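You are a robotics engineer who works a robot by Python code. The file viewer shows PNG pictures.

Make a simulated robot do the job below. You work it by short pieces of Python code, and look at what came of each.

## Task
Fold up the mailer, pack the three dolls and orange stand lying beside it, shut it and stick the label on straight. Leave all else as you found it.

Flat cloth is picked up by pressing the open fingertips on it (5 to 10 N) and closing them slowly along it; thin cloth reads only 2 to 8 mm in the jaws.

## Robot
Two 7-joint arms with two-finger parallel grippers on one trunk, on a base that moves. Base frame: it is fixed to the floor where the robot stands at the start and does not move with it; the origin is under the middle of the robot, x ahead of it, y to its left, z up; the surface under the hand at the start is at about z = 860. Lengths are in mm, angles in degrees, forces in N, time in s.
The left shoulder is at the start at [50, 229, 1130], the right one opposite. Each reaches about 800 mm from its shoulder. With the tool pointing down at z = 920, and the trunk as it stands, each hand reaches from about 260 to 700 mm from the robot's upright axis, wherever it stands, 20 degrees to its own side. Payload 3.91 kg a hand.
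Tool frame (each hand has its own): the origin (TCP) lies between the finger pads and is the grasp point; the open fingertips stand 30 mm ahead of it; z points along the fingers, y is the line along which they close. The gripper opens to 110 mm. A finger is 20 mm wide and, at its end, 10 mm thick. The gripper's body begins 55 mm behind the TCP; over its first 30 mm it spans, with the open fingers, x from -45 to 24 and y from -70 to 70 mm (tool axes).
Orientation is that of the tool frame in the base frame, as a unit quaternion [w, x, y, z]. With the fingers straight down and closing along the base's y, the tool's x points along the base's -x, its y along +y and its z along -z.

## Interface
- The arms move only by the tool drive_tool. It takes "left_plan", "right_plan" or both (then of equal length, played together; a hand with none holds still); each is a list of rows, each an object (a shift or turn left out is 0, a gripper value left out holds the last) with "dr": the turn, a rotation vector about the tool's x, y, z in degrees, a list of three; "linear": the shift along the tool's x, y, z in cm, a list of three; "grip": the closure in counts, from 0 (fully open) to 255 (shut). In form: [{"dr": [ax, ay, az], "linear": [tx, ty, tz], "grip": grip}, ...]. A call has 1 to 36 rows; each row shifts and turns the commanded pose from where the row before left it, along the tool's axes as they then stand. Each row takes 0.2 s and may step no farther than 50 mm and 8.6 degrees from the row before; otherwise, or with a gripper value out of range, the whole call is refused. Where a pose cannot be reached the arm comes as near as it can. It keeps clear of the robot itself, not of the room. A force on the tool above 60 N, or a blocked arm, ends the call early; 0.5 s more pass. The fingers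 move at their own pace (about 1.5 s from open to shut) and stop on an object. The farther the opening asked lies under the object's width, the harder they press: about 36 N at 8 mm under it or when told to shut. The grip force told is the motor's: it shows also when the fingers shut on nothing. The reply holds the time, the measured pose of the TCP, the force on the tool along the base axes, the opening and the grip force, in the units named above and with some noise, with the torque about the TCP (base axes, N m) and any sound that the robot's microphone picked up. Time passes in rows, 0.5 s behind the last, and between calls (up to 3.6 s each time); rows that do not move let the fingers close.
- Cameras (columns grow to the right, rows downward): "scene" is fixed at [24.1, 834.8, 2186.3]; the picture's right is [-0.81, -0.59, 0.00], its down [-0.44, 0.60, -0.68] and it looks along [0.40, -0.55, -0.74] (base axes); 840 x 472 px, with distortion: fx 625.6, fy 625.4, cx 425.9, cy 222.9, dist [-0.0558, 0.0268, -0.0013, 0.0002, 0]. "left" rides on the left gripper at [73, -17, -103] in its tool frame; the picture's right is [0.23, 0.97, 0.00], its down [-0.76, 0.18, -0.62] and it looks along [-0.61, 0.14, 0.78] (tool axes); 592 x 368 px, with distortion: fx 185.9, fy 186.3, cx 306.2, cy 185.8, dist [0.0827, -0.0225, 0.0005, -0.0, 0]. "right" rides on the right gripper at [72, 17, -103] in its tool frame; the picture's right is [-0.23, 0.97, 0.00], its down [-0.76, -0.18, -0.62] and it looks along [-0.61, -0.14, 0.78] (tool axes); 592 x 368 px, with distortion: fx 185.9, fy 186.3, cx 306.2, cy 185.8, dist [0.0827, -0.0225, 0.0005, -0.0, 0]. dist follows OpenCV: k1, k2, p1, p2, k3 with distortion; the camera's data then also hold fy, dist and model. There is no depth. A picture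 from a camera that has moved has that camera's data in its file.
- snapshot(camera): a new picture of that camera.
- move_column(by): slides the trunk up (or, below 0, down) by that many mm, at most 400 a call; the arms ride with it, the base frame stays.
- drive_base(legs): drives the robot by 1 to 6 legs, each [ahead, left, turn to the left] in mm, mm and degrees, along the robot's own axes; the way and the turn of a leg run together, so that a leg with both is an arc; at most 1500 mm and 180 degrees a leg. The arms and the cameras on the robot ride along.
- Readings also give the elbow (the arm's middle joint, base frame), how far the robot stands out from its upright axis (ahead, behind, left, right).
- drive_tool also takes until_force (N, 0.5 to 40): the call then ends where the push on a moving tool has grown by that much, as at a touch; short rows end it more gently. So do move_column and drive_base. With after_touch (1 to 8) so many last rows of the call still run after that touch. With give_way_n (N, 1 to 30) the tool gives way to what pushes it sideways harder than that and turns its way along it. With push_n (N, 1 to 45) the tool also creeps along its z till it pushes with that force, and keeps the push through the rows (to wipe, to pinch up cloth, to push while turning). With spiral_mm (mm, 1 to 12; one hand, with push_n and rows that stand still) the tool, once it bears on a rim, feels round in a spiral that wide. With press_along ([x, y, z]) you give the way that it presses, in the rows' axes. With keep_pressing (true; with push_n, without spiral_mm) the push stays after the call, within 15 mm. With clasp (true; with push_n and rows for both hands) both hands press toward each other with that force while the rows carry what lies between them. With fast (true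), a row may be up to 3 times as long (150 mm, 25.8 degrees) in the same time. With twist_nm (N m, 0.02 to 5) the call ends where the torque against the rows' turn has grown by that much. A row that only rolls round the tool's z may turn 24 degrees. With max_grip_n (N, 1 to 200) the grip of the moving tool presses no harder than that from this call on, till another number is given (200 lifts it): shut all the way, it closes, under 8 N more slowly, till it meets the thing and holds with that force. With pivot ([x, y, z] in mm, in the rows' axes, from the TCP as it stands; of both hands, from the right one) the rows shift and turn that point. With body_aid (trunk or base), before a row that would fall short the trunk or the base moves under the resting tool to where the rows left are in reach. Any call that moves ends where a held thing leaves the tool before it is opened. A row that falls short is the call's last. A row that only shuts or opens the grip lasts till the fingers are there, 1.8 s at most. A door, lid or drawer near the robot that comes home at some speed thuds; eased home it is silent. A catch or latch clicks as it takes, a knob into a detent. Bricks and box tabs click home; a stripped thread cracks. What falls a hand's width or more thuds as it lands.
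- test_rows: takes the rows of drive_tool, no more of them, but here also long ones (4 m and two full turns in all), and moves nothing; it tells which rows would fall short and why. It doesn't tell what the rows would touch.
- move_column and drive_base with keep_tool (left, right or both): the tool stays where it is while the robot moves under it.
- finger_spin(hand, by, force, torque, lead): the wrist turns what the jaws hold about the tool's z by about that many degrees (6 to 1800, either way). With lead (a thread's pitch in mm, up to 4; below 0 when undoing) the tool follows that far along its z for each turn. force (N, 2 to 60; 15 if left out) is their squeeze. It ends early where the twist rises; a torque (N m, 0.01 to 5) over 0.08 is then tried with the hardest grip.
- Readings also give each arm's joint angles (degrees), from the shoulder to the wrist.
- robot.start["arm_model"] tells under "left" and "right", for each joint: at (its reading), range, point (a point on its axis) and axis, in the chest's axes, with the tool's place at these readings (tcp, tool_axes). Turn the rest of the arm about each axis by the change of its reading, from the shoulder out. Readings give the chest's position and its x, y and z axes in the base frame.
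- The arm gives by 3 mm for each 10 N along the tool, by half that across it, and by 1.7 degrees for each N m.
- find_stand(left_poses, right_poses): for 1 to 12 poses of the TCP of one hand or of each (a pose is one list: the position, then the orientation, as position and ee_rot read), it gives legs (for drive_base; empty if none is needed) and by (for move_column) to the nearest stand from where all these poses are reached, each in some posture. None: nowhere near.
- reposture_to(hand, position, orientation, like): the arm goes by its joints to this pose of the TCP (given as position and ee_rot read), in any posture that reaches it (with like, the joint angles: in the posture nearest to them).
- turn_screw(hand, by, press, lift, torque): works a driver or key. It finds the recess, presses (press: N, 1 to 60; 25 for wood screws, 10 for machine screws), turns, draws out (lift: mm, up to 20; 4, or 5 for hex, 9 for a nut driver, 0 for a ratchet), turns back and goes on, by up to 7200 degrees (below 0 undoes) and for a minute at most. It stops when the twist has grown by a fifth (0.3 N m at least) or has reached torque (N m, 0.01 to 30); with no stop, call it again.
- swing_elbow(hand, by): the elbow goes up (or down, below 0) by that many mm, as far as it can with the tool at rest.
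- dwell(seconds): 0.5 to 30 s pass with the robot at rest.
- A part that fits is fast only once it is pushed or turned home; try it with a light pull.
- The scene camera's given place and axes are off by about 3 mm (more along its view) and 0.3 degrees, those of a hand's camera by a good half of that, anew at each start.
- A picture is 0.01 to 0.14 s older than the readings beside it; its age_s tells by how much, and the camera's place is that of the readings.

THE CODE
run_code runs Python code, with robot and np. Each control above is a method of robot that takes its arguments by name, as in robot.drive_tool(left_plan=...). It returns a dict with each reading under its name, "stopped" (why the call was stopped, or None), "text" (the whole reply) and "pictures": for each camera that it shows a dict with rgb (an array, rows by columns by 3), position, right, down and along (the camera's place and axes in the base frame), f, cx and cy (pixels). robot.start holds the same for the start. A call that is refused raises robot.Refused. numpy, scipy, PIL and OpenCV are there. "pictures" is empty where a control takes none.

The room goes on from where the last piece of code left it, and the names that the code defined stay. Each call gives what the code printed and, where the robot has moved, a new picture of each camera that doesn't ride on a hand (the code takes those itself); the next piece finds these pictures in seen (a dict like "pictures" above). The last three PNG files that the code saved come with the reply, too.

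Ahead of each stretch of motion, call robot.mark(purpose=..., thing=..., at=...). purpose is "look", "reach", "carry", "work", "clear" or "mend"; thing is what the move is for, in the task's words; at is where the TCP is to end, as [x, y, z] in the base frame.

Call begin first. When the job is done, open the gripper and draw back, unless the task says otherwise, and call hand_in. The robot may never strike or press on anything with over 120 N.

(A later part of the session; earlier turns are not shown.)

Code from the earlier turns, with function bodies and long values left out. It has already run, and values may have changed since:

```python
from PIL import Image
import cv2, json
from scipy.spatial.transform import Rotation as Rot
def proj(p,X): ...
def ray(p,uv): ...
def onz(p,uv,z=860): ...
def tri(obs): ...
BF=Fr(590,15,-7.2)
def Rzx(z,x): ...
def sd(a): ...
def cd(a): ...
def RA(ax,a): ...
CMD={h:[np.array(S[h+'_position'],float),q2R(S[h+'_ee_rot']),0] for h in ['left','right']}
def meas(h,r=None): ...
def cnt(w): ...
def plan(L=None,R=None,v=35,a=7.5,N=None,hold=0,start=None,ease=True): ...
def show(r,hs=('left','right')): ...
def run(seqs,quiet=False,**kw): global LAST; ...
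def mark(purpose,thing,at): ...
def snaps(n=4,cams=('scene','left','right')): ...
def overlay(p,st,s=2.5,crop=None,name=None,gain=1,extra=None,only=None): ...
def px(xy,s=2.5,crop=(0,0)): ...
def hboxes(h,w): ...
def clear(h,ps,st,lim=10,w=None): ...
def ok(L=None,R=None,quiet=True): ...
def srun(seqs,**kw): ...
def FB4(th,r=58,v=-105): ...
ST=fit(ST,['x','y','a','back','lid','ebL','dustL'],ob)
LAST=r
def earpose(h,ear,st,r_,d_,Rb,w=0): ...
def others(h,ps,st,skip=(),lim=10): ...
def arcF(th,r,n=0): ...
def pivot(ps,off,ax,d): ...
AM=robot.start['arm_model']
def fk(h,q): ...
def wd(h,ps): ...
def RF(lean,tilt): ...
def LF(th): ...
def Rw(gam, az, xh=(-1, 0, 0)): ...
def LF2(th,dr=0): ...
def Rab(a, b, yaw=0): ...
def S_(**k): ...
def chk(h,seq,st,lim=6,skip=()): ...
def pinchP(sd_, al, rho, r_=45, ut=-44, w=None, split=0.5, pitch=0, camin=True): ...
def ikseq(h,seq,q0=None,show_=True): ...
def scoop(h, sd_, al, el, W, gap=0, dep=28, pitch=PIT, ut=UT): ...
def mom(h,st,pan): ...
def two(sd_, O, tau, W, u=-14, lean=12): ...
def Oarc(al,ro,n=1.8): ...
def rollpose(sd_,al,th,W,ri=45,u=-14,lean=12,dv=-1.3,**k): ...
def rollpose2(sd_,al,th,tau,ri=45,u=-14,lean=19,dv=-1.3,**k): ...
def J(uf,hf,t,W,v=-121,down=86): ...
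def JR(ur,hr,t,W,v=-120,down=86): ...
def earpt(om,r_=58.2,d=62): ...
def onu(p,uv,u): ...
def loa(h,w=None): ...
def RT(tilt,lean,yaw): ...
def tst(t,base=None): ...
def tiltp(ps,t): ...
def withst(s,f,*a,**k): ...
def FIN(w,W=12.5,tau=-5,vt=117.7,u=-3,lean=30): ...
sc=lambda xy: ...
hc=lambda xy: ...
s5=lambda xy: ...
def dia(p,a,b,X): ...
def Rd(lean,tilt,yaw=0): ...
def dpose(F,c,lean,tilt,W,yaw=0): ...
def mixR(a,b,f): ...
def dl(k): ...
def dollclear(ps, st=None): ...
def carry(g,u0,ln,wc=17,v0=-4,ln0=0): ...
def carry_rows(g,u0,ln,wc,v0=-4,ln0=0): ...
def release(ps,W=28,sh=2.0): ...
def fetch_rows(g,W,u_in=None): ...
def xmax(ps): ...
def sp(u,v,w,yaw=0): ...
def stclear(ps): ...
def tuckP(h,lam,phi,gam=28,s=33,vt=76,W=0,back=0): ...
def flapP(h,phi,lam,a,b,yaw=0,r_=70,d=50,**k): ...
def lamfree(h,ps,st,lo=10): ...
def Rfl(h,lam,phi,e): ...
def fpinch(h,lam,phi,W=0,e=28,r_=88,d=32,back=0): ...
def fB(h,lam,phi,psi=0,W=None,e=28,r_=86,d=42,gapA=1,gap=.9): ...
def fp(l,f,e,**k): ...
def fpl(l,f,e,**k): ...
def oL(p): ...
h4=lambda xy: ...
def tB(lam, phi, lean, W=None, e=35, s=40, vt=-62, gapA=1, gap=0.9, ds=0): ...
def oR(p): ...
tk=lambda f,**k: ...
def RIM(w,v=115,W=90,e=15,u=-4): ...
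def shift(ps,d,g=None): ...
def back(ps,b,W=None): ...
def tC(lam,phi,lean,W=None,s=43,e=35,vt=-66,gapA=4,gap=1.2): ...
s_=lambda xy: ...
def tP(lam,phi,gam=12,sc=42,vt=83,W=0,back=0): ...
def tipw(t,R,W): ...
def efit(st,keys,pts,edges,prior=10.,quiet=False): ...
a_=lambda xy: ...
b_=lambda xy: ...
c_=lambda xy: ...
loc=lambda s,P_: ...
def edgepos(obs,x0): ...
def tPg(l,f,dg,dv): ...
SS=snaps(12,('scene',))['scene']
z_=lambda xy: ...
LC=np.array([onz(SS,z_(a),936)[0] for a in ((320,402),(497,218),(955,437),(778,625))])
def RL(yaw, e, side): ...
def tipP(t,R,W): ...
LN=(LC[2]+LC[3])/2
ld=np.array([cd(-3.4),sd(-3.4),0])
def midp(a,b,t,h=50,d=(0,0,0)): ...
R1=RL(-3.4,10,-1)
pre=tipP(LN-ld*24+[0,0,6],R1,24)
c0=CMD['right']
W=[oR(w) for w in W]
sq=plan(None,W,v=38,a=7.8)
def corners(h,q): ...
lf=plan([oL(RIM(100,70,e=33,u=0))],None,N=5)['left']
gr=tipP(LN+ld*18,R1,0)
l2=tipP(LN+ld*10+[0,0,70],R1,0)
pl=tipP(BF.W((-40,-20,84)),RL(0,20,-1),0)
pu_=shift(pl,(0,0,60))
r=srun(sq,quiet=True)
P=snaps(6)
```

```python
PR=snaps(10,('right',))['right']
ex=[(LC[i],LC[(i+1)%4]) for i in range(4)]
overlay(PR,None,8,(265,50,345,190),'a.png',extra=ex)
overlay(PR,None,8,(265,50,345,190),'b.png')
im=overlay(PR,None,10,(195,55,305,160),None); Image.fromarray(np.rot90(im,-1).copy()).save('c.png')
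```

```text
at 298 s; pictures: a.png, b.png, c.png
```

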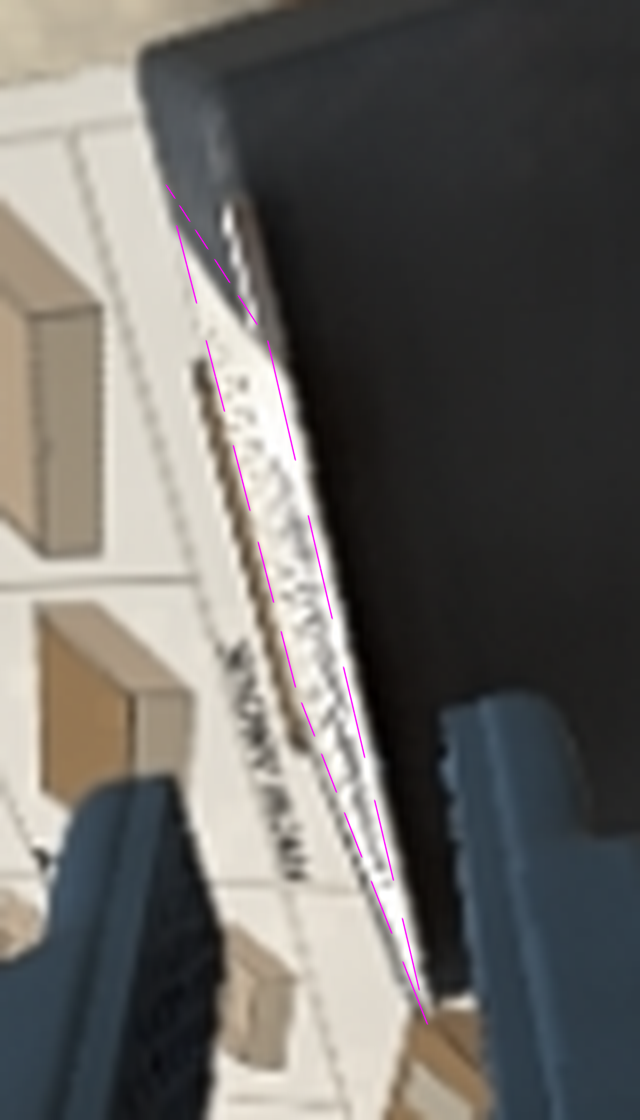

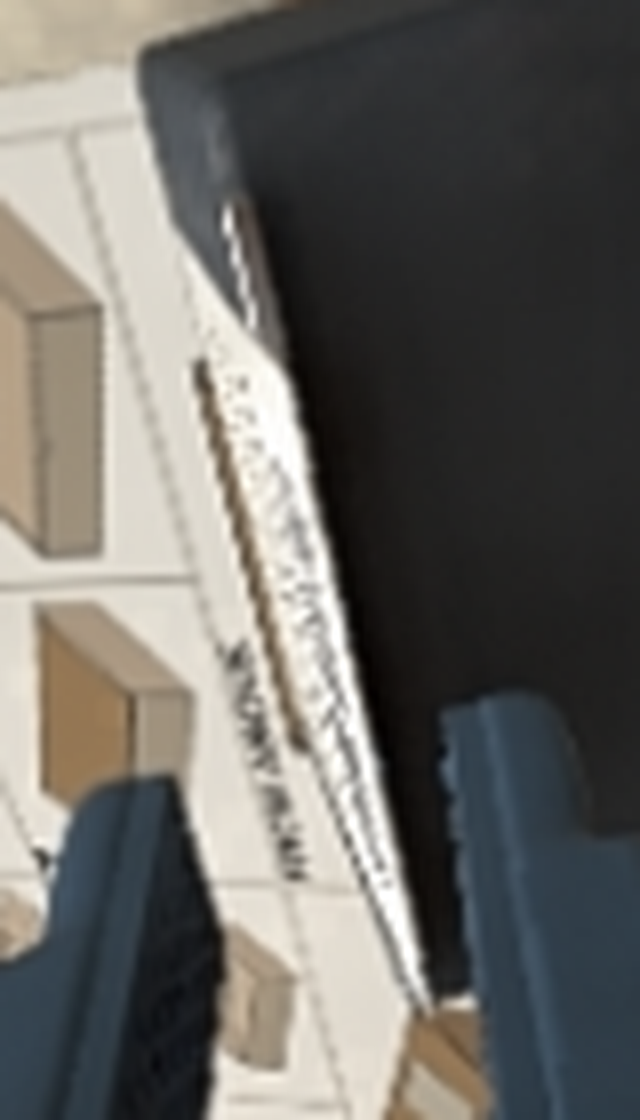

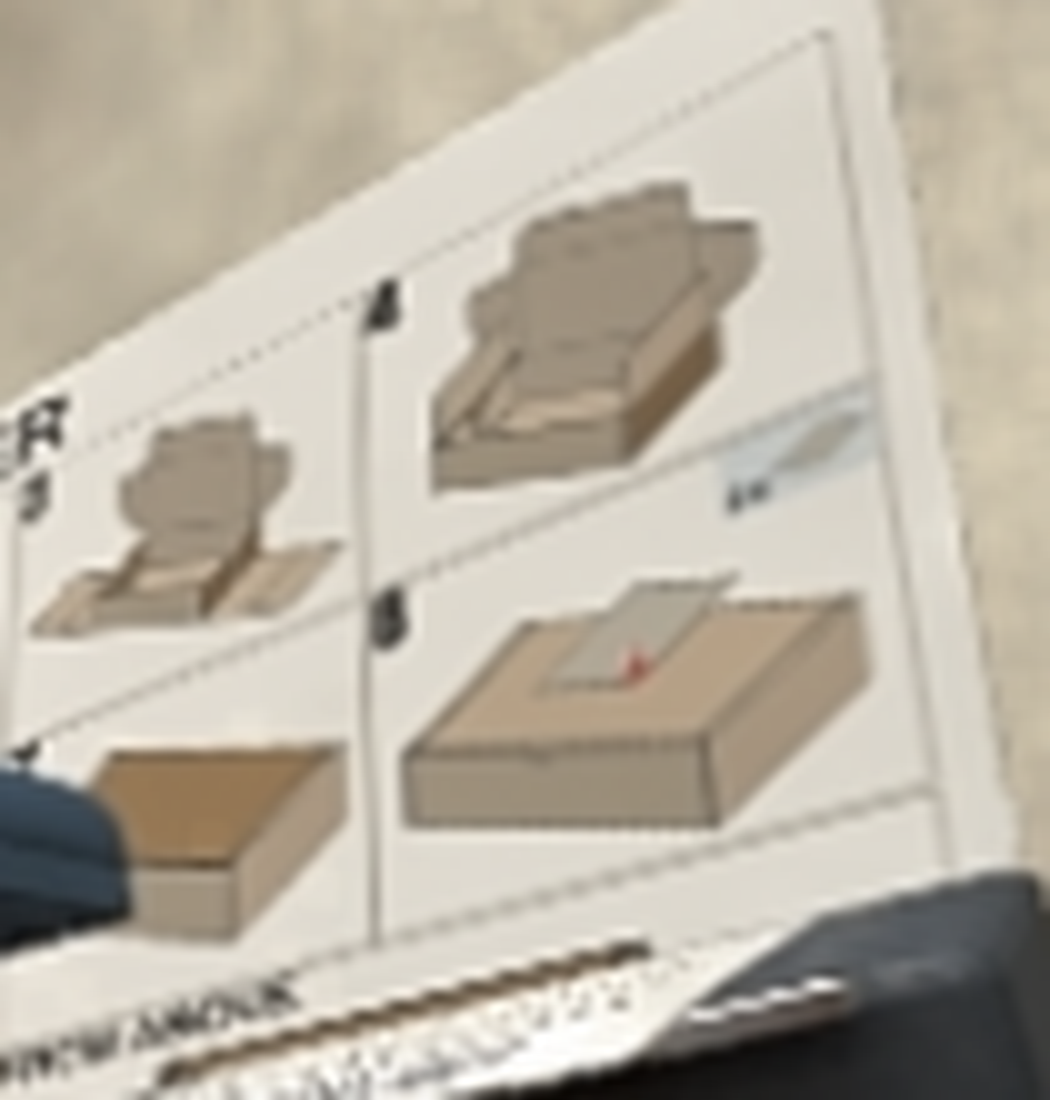

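```python
h_=lambda xy:px(xy,8,(265,50))
res=[tri([(SS,z_(a)),(PR,h_(b))]) for a,b in (((497,220),(178,228)),((952,437),(286,372)),((778,623),(430,1010)))]
for x in res: print(x)
print(meas('right')[0]+30*meas('right')[1][:,2])
# fingertip check in the hand camera
p,R=meas('right')
for y in (-12.3,12.3): print(y,((proj(PR,p+R@[9.5,y,29.5])[0]-[265,50]+.5)*8).round())
```

```text
(array([ 592.2 , -662.86,  937.23]), [array([-0.2,  0.5]), array([-1.3, -0.6])])
(array([ 476.43, -657.95,  935.95]), [array([-0.1,  0.4]), array([-1.5, -0.7])])
(array([ 480.32, -581.9 ,  935.19]), [array([-0.,  0.]), array([-0., -0.])])
[ 455.   -622.52  942.8 ]
-12.3 [176. 755.]
12.3 [433. 700.]
at 298 s; pictures: none, as the robot has not moved
```

```python
offR=np.array([-.6,.7,-.3]); LN=np.array([478.4,-620,935.4])
g0=oR(tipP(LN+ld*2+[0,0,2],R1,20)); g1=oR(tipP(LN+ld*18.5,R1,13))
sq=plan(None,[g0,g1],v=14); sq['right']+=[[g1[0],g1[1],255]]
mark('reach','label',g1[0])
r=srun(sq,quiet=True); show(r,('right',)); print(r['right_ft_torque'],meas('right')[0]+30*meas('right')[1][:,2])
P=snaps(6,('scene','right'))
overlay(P['scene'],None,10,(525,112,635,182),'b.png',gain=1.3)
overlay(P['right'],None,5,(220,20,420,230),'c.png',gain=1.1);
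```

```text
t 299.3 stopped: None {}
right tipB [ -71.  -646.3   76.8] err [1.4 1.2 3.4] rot 0.6 F [0.5, -0.3, 2.9] w 0.0 gf 35.0 q [42.5, 96.1, -78.8, 86.8, 80.2, 27.2, -75.6]
  > right joints allow a turn about the tool's z of: [240.0, -90.0]
[0.03, -0.14, 0.2] [ 497.75 -619.04  938.77]
at 299 s; pictures: scene, b.png, c.png
```

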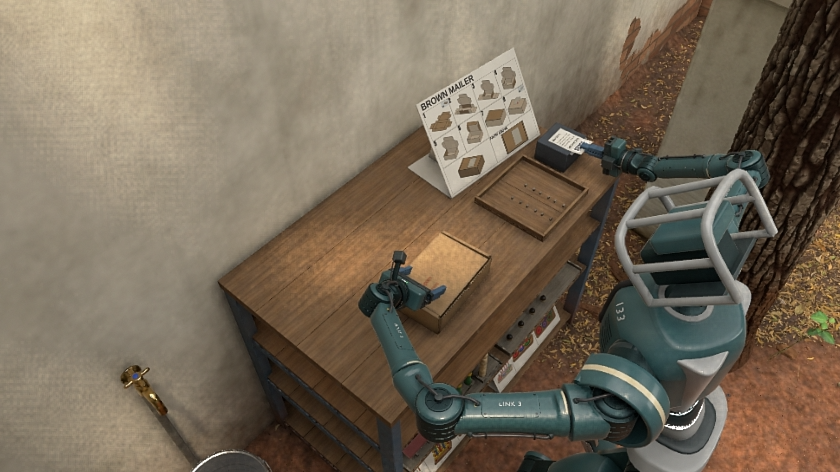

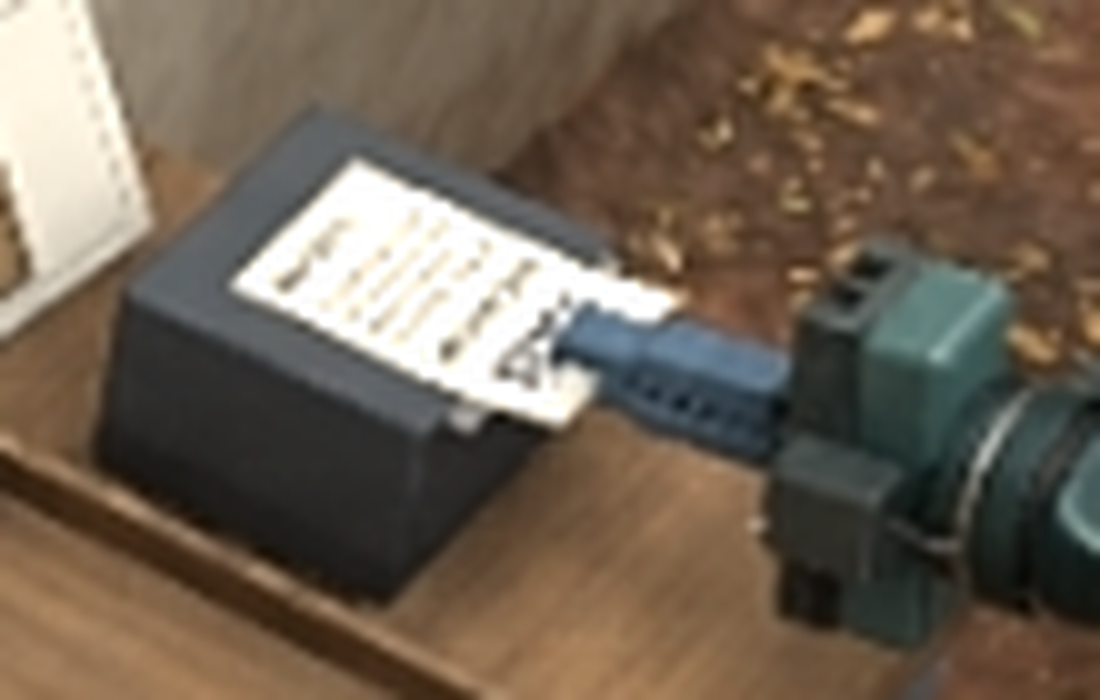

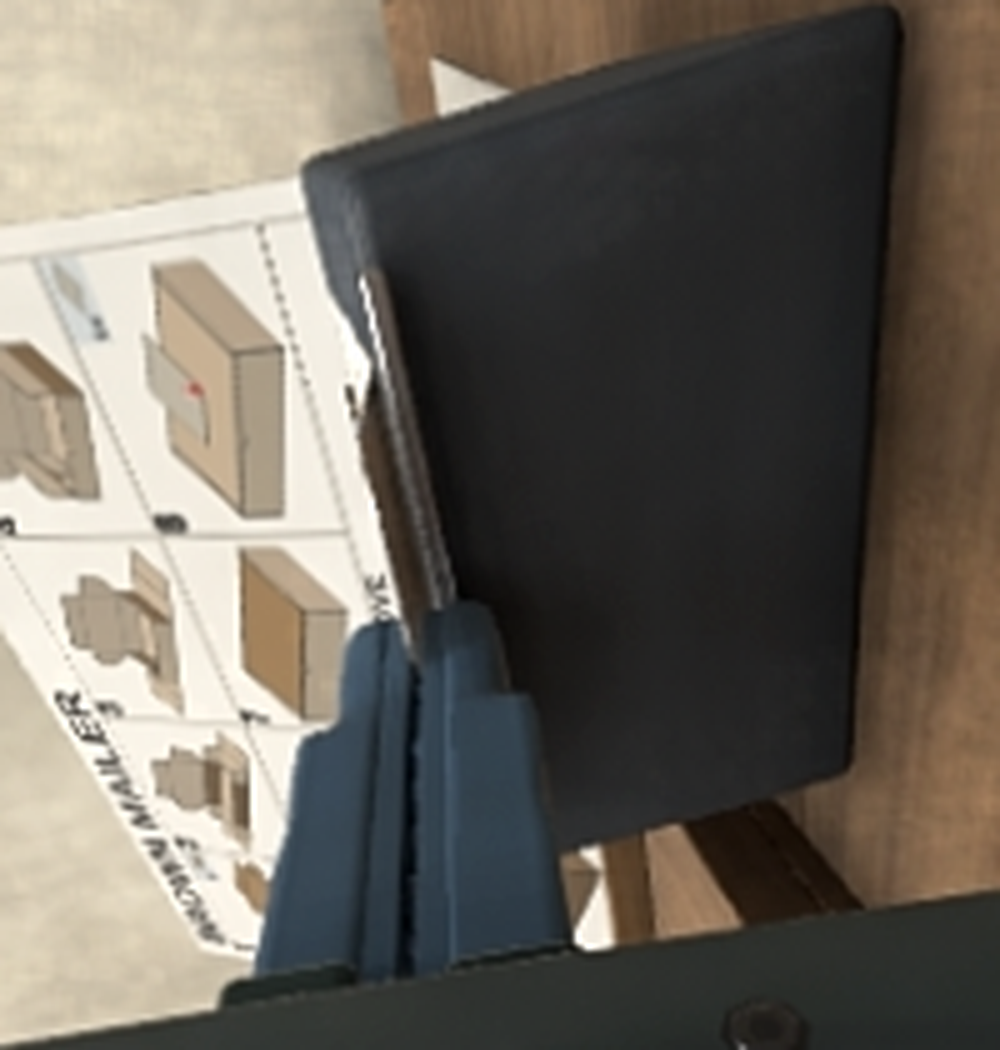

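```python
T0=LN+ld*18.5
pp=[(0,6,11),(1.5,14,13),(4,23,15),(8,33,18),(12,43,21),(17,53,23),(21,63,25),(24,73,25),(24,84,25)]
W=[oR(tipP(T0+ld*a+[0,0,b],RL(-3.4,e,-1),0)) for a,b,e in pp]
print(ok(None,W))
mark('work','label',W[-1][0])
r=run({'right':W},until_force=9,quiet=True); show(r,('right',)); print(r['right_ft_torque'],meas('right')[0]+30*meas('right')[1][:,2])
P=snaps(6,('scene','right'))
overlay(P['scene'],None,10,(525,92,645,182),'b.png',gain=1.3)
overlay(P['right'],None,2.5,None,'c.png',gain=1.1);
```

```text
True
t 303.6 stopped: None {}
right tipB [ -47.4 -647.1  158.3] err [1. 2. 1.] rot 0.4 F [-0.5, 0.3, -0.6] w 0.0 gf 33.7 q [1.8, 111.4, -32.2, 87.9, 36.1, 10.7, -15.9]
  > right joints allow a turn about the tool's z of: [210.0, -240.0]
[-0.01, -0.02, 0.01] [ 521.33 -619.76 1020.31]
at 304 s; pictures: scene, b.png, c.png
```

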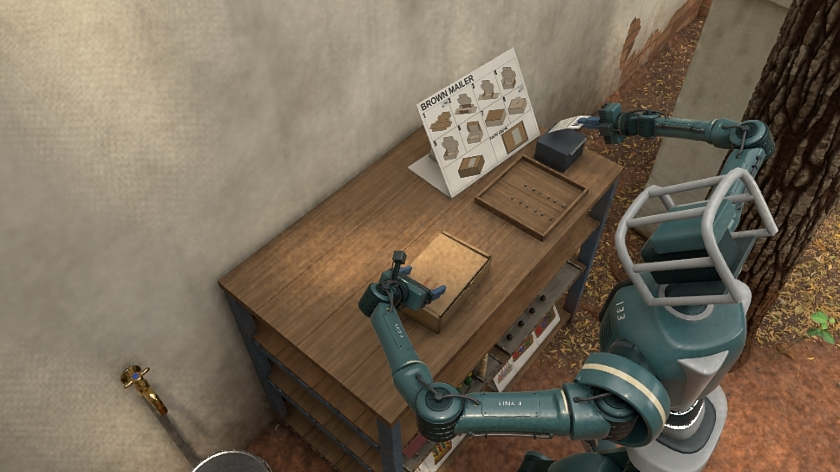

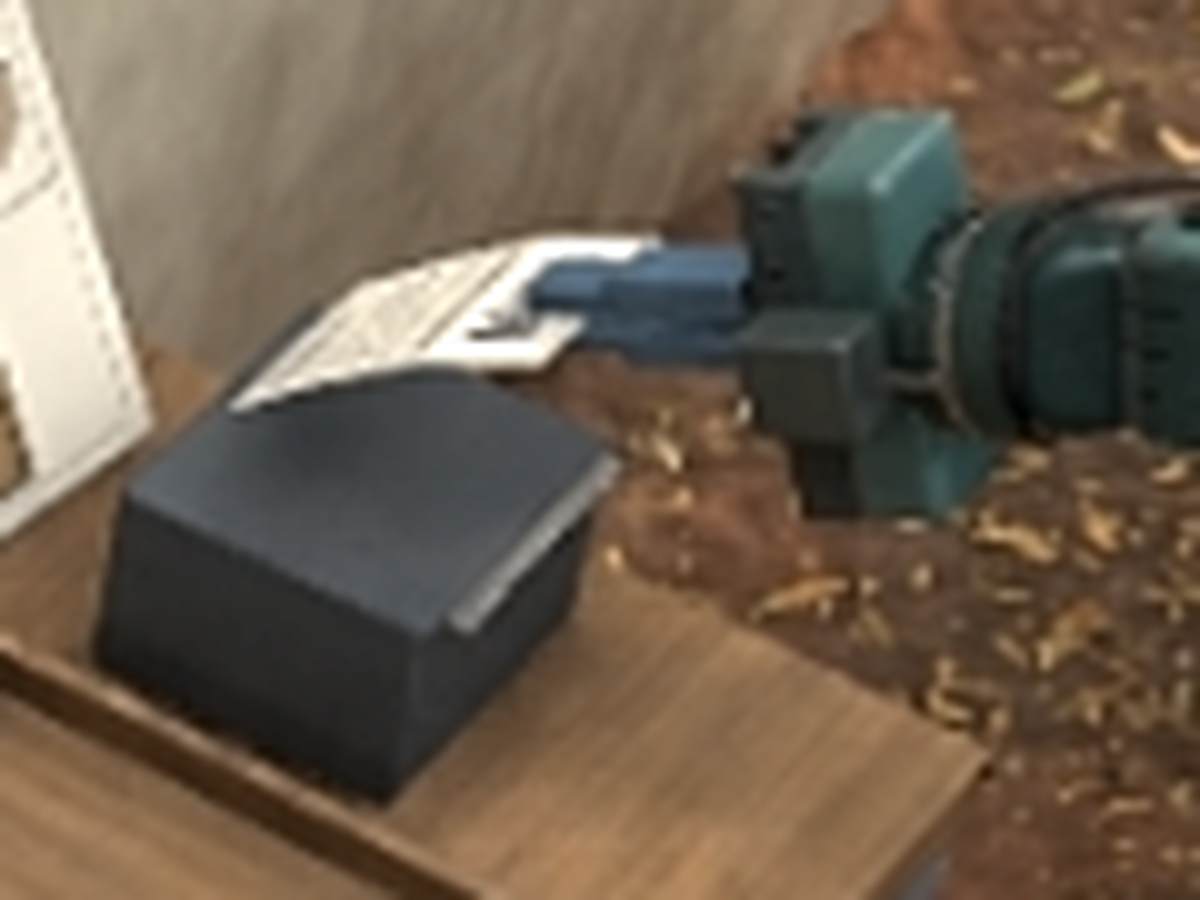

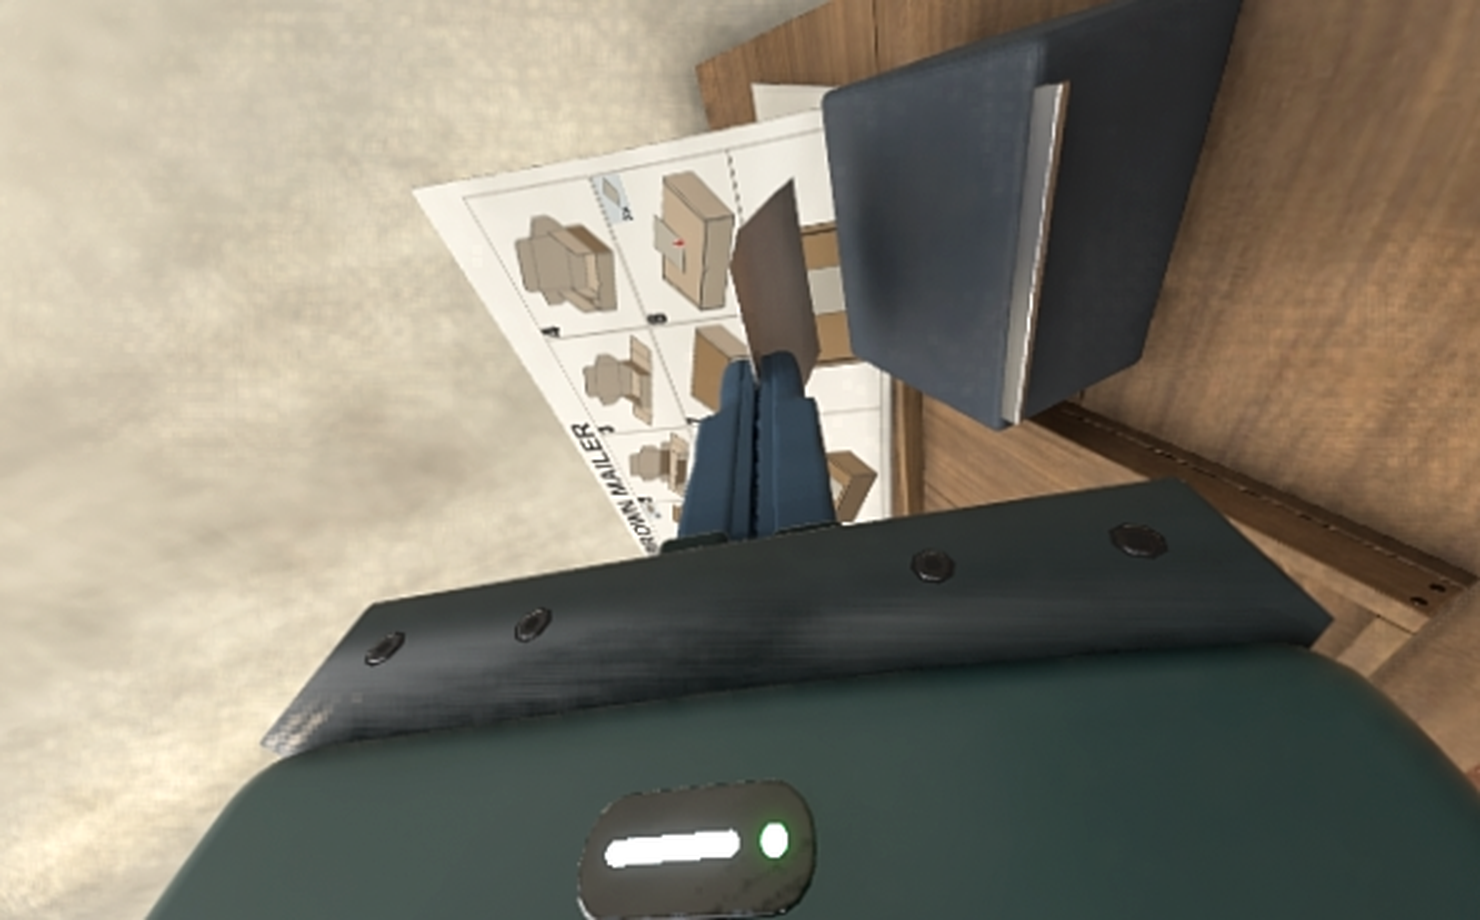

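```python
PR=snaps(10,('right',))['right']; S2=snaps(10,('scene',))['scene']
overlay(PR,None,10,(280,60,345,165),'c.png',gain=1.2)
overlay(S2,None,20,(543,108,598,138),'b.png',gain=1.0)
q_=lambda xy:px(xy,10,(525,92))
p,R=meas('right')
for a,b in (((355,290),(793,178)),((230,410),(820,352)),((660,243),(731,265))):
    X,e=tri([(S2,q_(a)),(PR,px(b))]); print(X.round(1),e,'tool',(R.T@(X-p)-[0,0,30]).round(1))
```

```text
[ 596.4 -663.6  962.4] [array([-0. ,  0.3]), array([-0.8, -0.3])] tool [39.5 20.4 94.6]
[ 599.3 -587.4  963.4] [array([-0. ,  0.2]), array([-0.5, -0.1])] tool [-36.8  20.2  92.8]
[ 503.3 -660.2 1026.2] [array([-0.1,  0.3]), array([-1.6, -0.5])] tool [ 41.4   1.2 -16.7]
at 304 s; pictures: c.png, b.png
```

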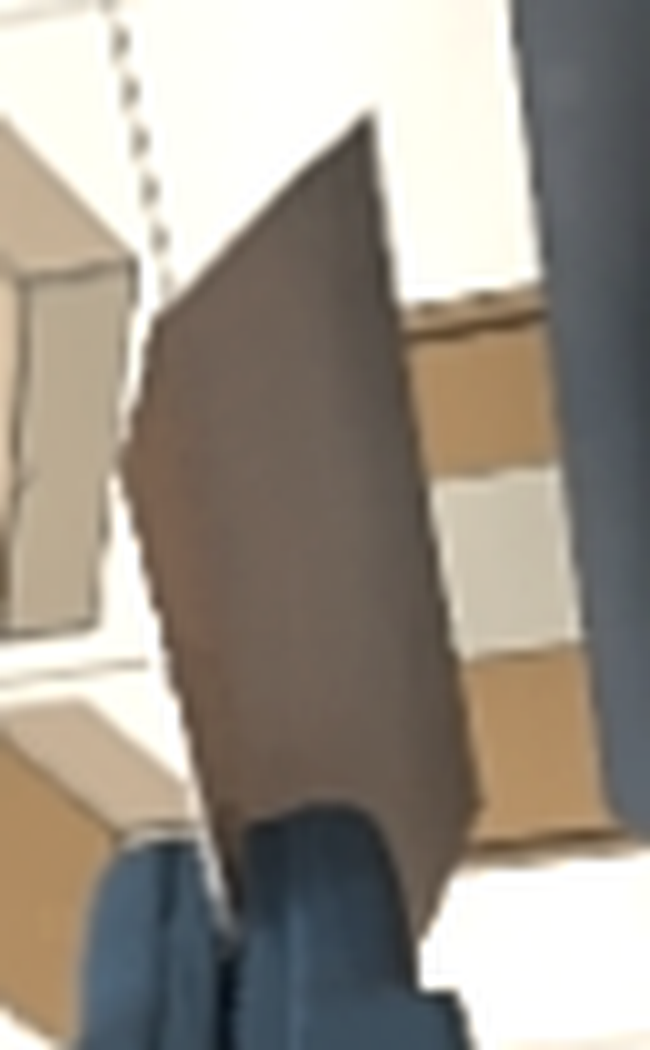

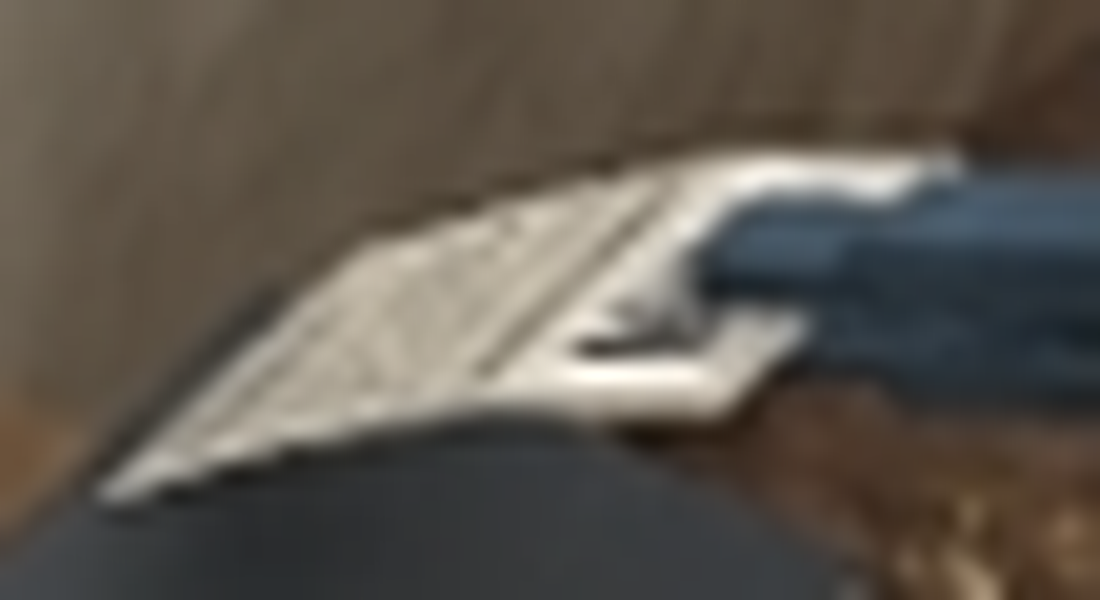

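```python
PL=snaps(10,('left',))['left']
d=ray(PR,px((157,315),10,(280,60)))[0]; o=np.array(PR['position']); dt=R.T@d; ot=R.T@(o-p); print('kink',ot+dt*((39.8-ot[0])/dt[0])-[0,0,30])
# top views of the lid
def top(pic,w,ur=(-100,100),vr=(-130,130),s=4):
    U,V=np.meshgrid(np.arange(ur[1],ur[0],-1/s),np.arange(vr[1],vr[0],-1/s),indexing='ij')
    X=np.stack([U,V,np.full_like(U,w)],-1).reshape(-1,3)@BF.R.T+BF.W((0,0,0))
    uv=proj(pic,X).reshape(*U.shape,2).astype(np.float32)
    return cv2.remap(np.clip(pic['rgb'],0,255).astype(np.uint8),uv[...,0],uv[...,1],cv2.INTER_CUBIC)
def grid(im,ur=(-100,100),vr=(-130,130),s=4):
    im=im.copy()
    for u in range(-100,101,20):
        for v in range(-120,121,20): cv2.drawMarker(im,(int((vr[1]-v)*s),int((ur[1]-u)*s)),(0,255,255) if (u or v) else (255,0,255),cv2.MARKER_CROSS,7,1)
    return im
Image.fromarray(grid(top(PL,71))).save('a.png'); Image.fromarray(grid(top(S2,71))).save('b.png')
# card: where the label sits
H=cv2.getPerspectiveTransform(np.float32([(157,322),(457,118),(537,380),(245,595)]),np.float32([(78,119),(78,-119),(-78,-119),(-78,119)]))
print(cv2.perspectiveTransform(np.float32([[(303,270),(390,210),(450,405),(360,468)]]),H).round(0))
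```

```text
kink [39.8   1.78 24.61]
[[[ 56.  16.]
  [ 56. -54.]
  [-59. -54.]
  [-58.  19.]]]
at 304 s; pictures: a.png, b.png
```

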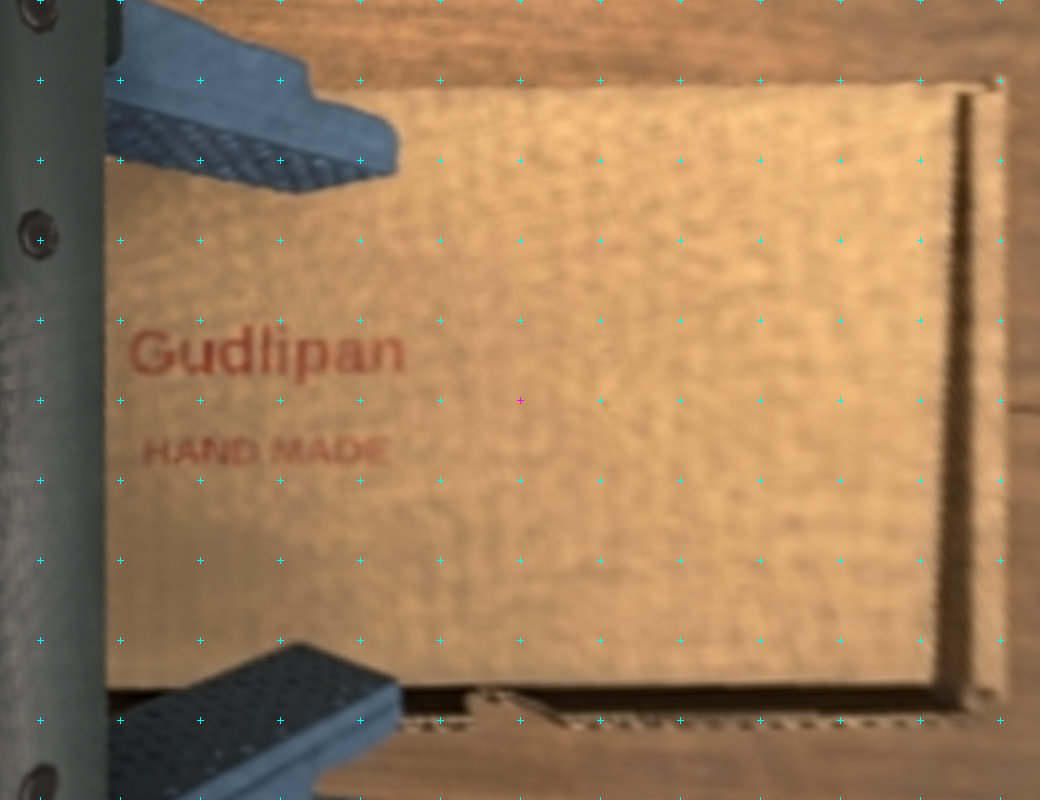

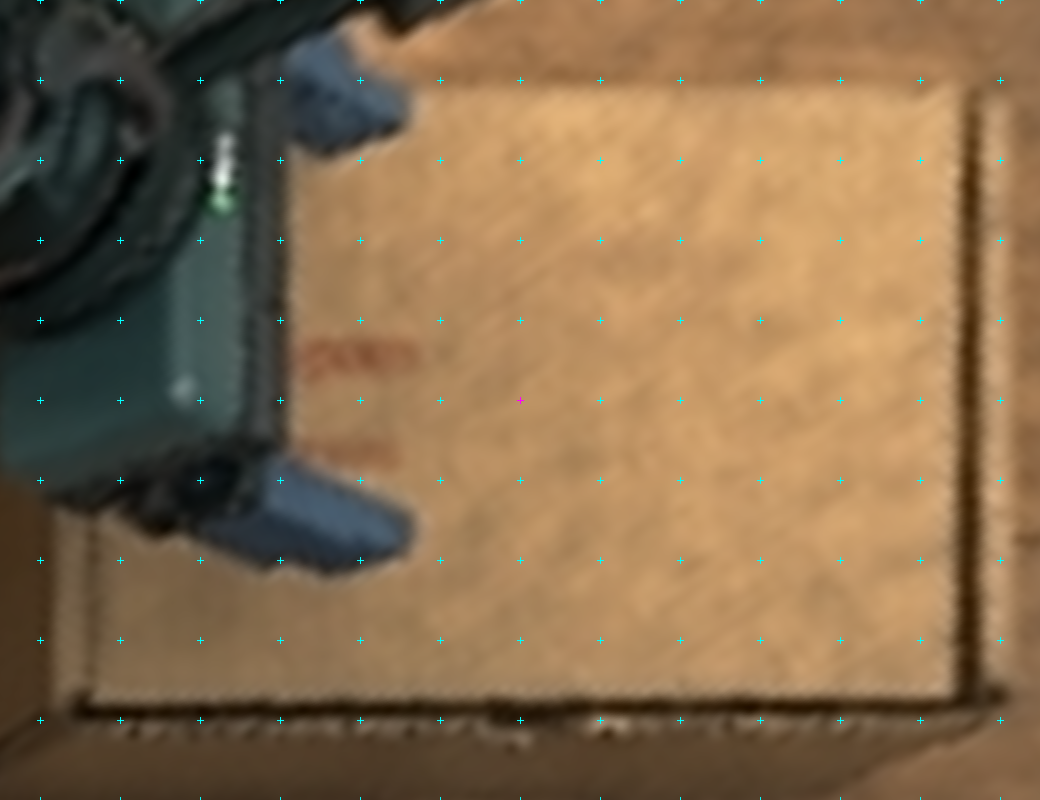

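```python
BF.set(566.8,26.0,.6,862); ST.update(x=566.8,y=26,a=.6,z=861.5,lid=91,tuck=88)
inh=dict(yaw=1.2,x=2.7)
def LP(u,v,w,e,W=0):
    Rw_=BF.R@RL(0,e,-1)@RA([0,1,0],inh['yaw'])
    return [BF.W((u,v,w))-Rw_@np.array([inh['x'],0,30]),Rw_,cnt(W)]
offR=np.array([-.5,-2.,-.3])
e0=26; hang=(93.7*cd(e0)-20*sd(e0),93.7*sd(e0)+20*cd(e0)); print(hang)
pp_=LP(57.5-hang[0]-2,-20,72+hang[1]+14,e0)
c0=CMD['right']
W=[midp(c0,oR(pp_),t,14,(-6,0,0)) for t in np.linspace(0,1,13)[1:]]
fin=[oR(LP(-17,-20,131,e0)),oR(LP(-28,-20,108,e0)),oR(LP(-36,-20,81.5,e0)),oR(LP(-62,-20,96,e0)),oR(LP(-110,-60,150,e0))]
print(ok(None,W+fin))
offL=np.array([-.8,-1.5,0])
Lw=oL(RIM(104,62,W=28,e=35,u=21))
sq=plan([Lw],W,v=40)
print(len(sq['right']),wd('left',RIM(70,-40,W=28,e=35,u=21)),ok([Lw,RIM(70,-40,W=28,e=35,u=21),RIM(70,-40,W=28,e=35,u=-17)]))
ikseq('right',[sq['right'][i] for i in range(0,len(sq['right']),2)]+fin);
```

```text
(np.float64(75.4495792024504), np.float64(59.05125738011989))
True
18 546 True
[  3. 112. -33.  91.  39.   8. -19.] 0.0 [  60. -521. 1243.]
[ 12. 110. -33. 105.  24.  -6.  -6.] 0.0 [  46. -524. 1236.]
[ 13. 105. -27. 117.  29. -22. -13.] 0.0 [  50. -530. 1213.]
[-12. 113.  -4. 126.  17. -34.   9.] 0.0 [  93. -516. 1249.]
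[-26. 135.   6. 131.  10. -43.  38.] 0.0 [ 165. -448. 1326.]
[-35. 147.  19. 132.  19. -53.  43.] 0.0 [ 217. -392. 1341.]
[-52. 147.  43. 129.  29. -67.  30.] 0.0 [ 270. -387. 1290.]
[-66. 147.  61. 125.  31. -71.  19.] 23.9 [ 300. -383. 1238.]
[-66. 147.  63. 123.  32. -60.  17.] 71.0 [ 299. -383. 1239.]
[-66. 147.  61. 122.  31. -55.  18.] 87.2 [ 300. -383. 1238.]
[-66. 147.  58. 124.  29. -54.  21.] 92.6 [ 300. -384. 1237.]
[-66. 147.  55. 125.  26. -53.  24.] 100.6 [ 300. -384. 1236.]
[-66. 147.  57. 129.  27. -58.  24.] 93.2 [ 300. -384. 1237.]
[-66. 147.  66. 138.  34. -77.  23.] 51.5 [ 299. -383. 1240.]
at 304 s; pictures: scene
```

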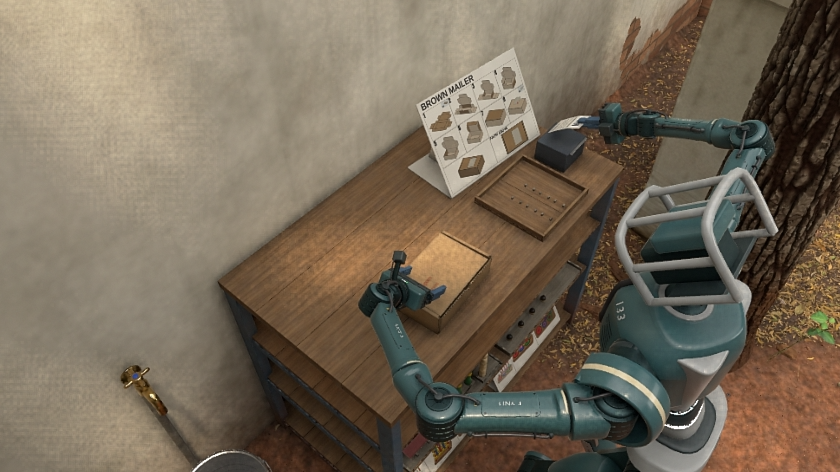

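```python
good=ok(None,sq['right']+fin)
print(good,[ (q[0]+30*q[1][:,2]).round(0).tolist() for q in sq['right'][::3]])
if good:
    mark('carry','label',pp_[0])
    r=srun(sq,quiet=True); show(r); print(r['right_elbow'])
    P=snaps(8)
    overlay(P['left'],None,2.5,None,'a.png',gain=1.1)
    overlay(P['scene'],None,6,(380,190,570,350),'b.png',gain=1.2)
    overlay(P['right'],None,2.5,None,'c.png',gain=1.1);
```

```text
True [[520.0, -605.0, 1020.0], [522.0, -497.0, 1025.0], [525.0, -383.0, 1027.0], [529.0, -269.0, 1026.0], [535.0, -156.0, 1020.0], [543.0, -43.0, 1011.0]]
t 307.9 stopped: None {}
left tipB [ 19.1  55.5 109.3] err [-1.   0.3 -2.3] rot 0.8 F [-0.2, 0.3, 0.0] w 28.1 gf 0.1 q [89.3, 35.1, -94.7, 64.7, -35.8, 63.1, -75.0]
right tipB [-22.1 -18.  144.6] err [-1.7  1.3 -0.3] rot 0.4 F [0.0, -0.3, -0.8] w 0.0 gf 34.3 q [54.0, 6.8, -60.2, 110.1, -5.9, -99.7, -31.1]
  > left joints allow a turn about the tool's z of: [100.0, -270.0]
  > right joints allow a turn about the tool's z of: [110.0, -230.0]
[304.3, -246.9, 953.6]
at 308 s; pictures: scene, a.png, b.png, c.png
```

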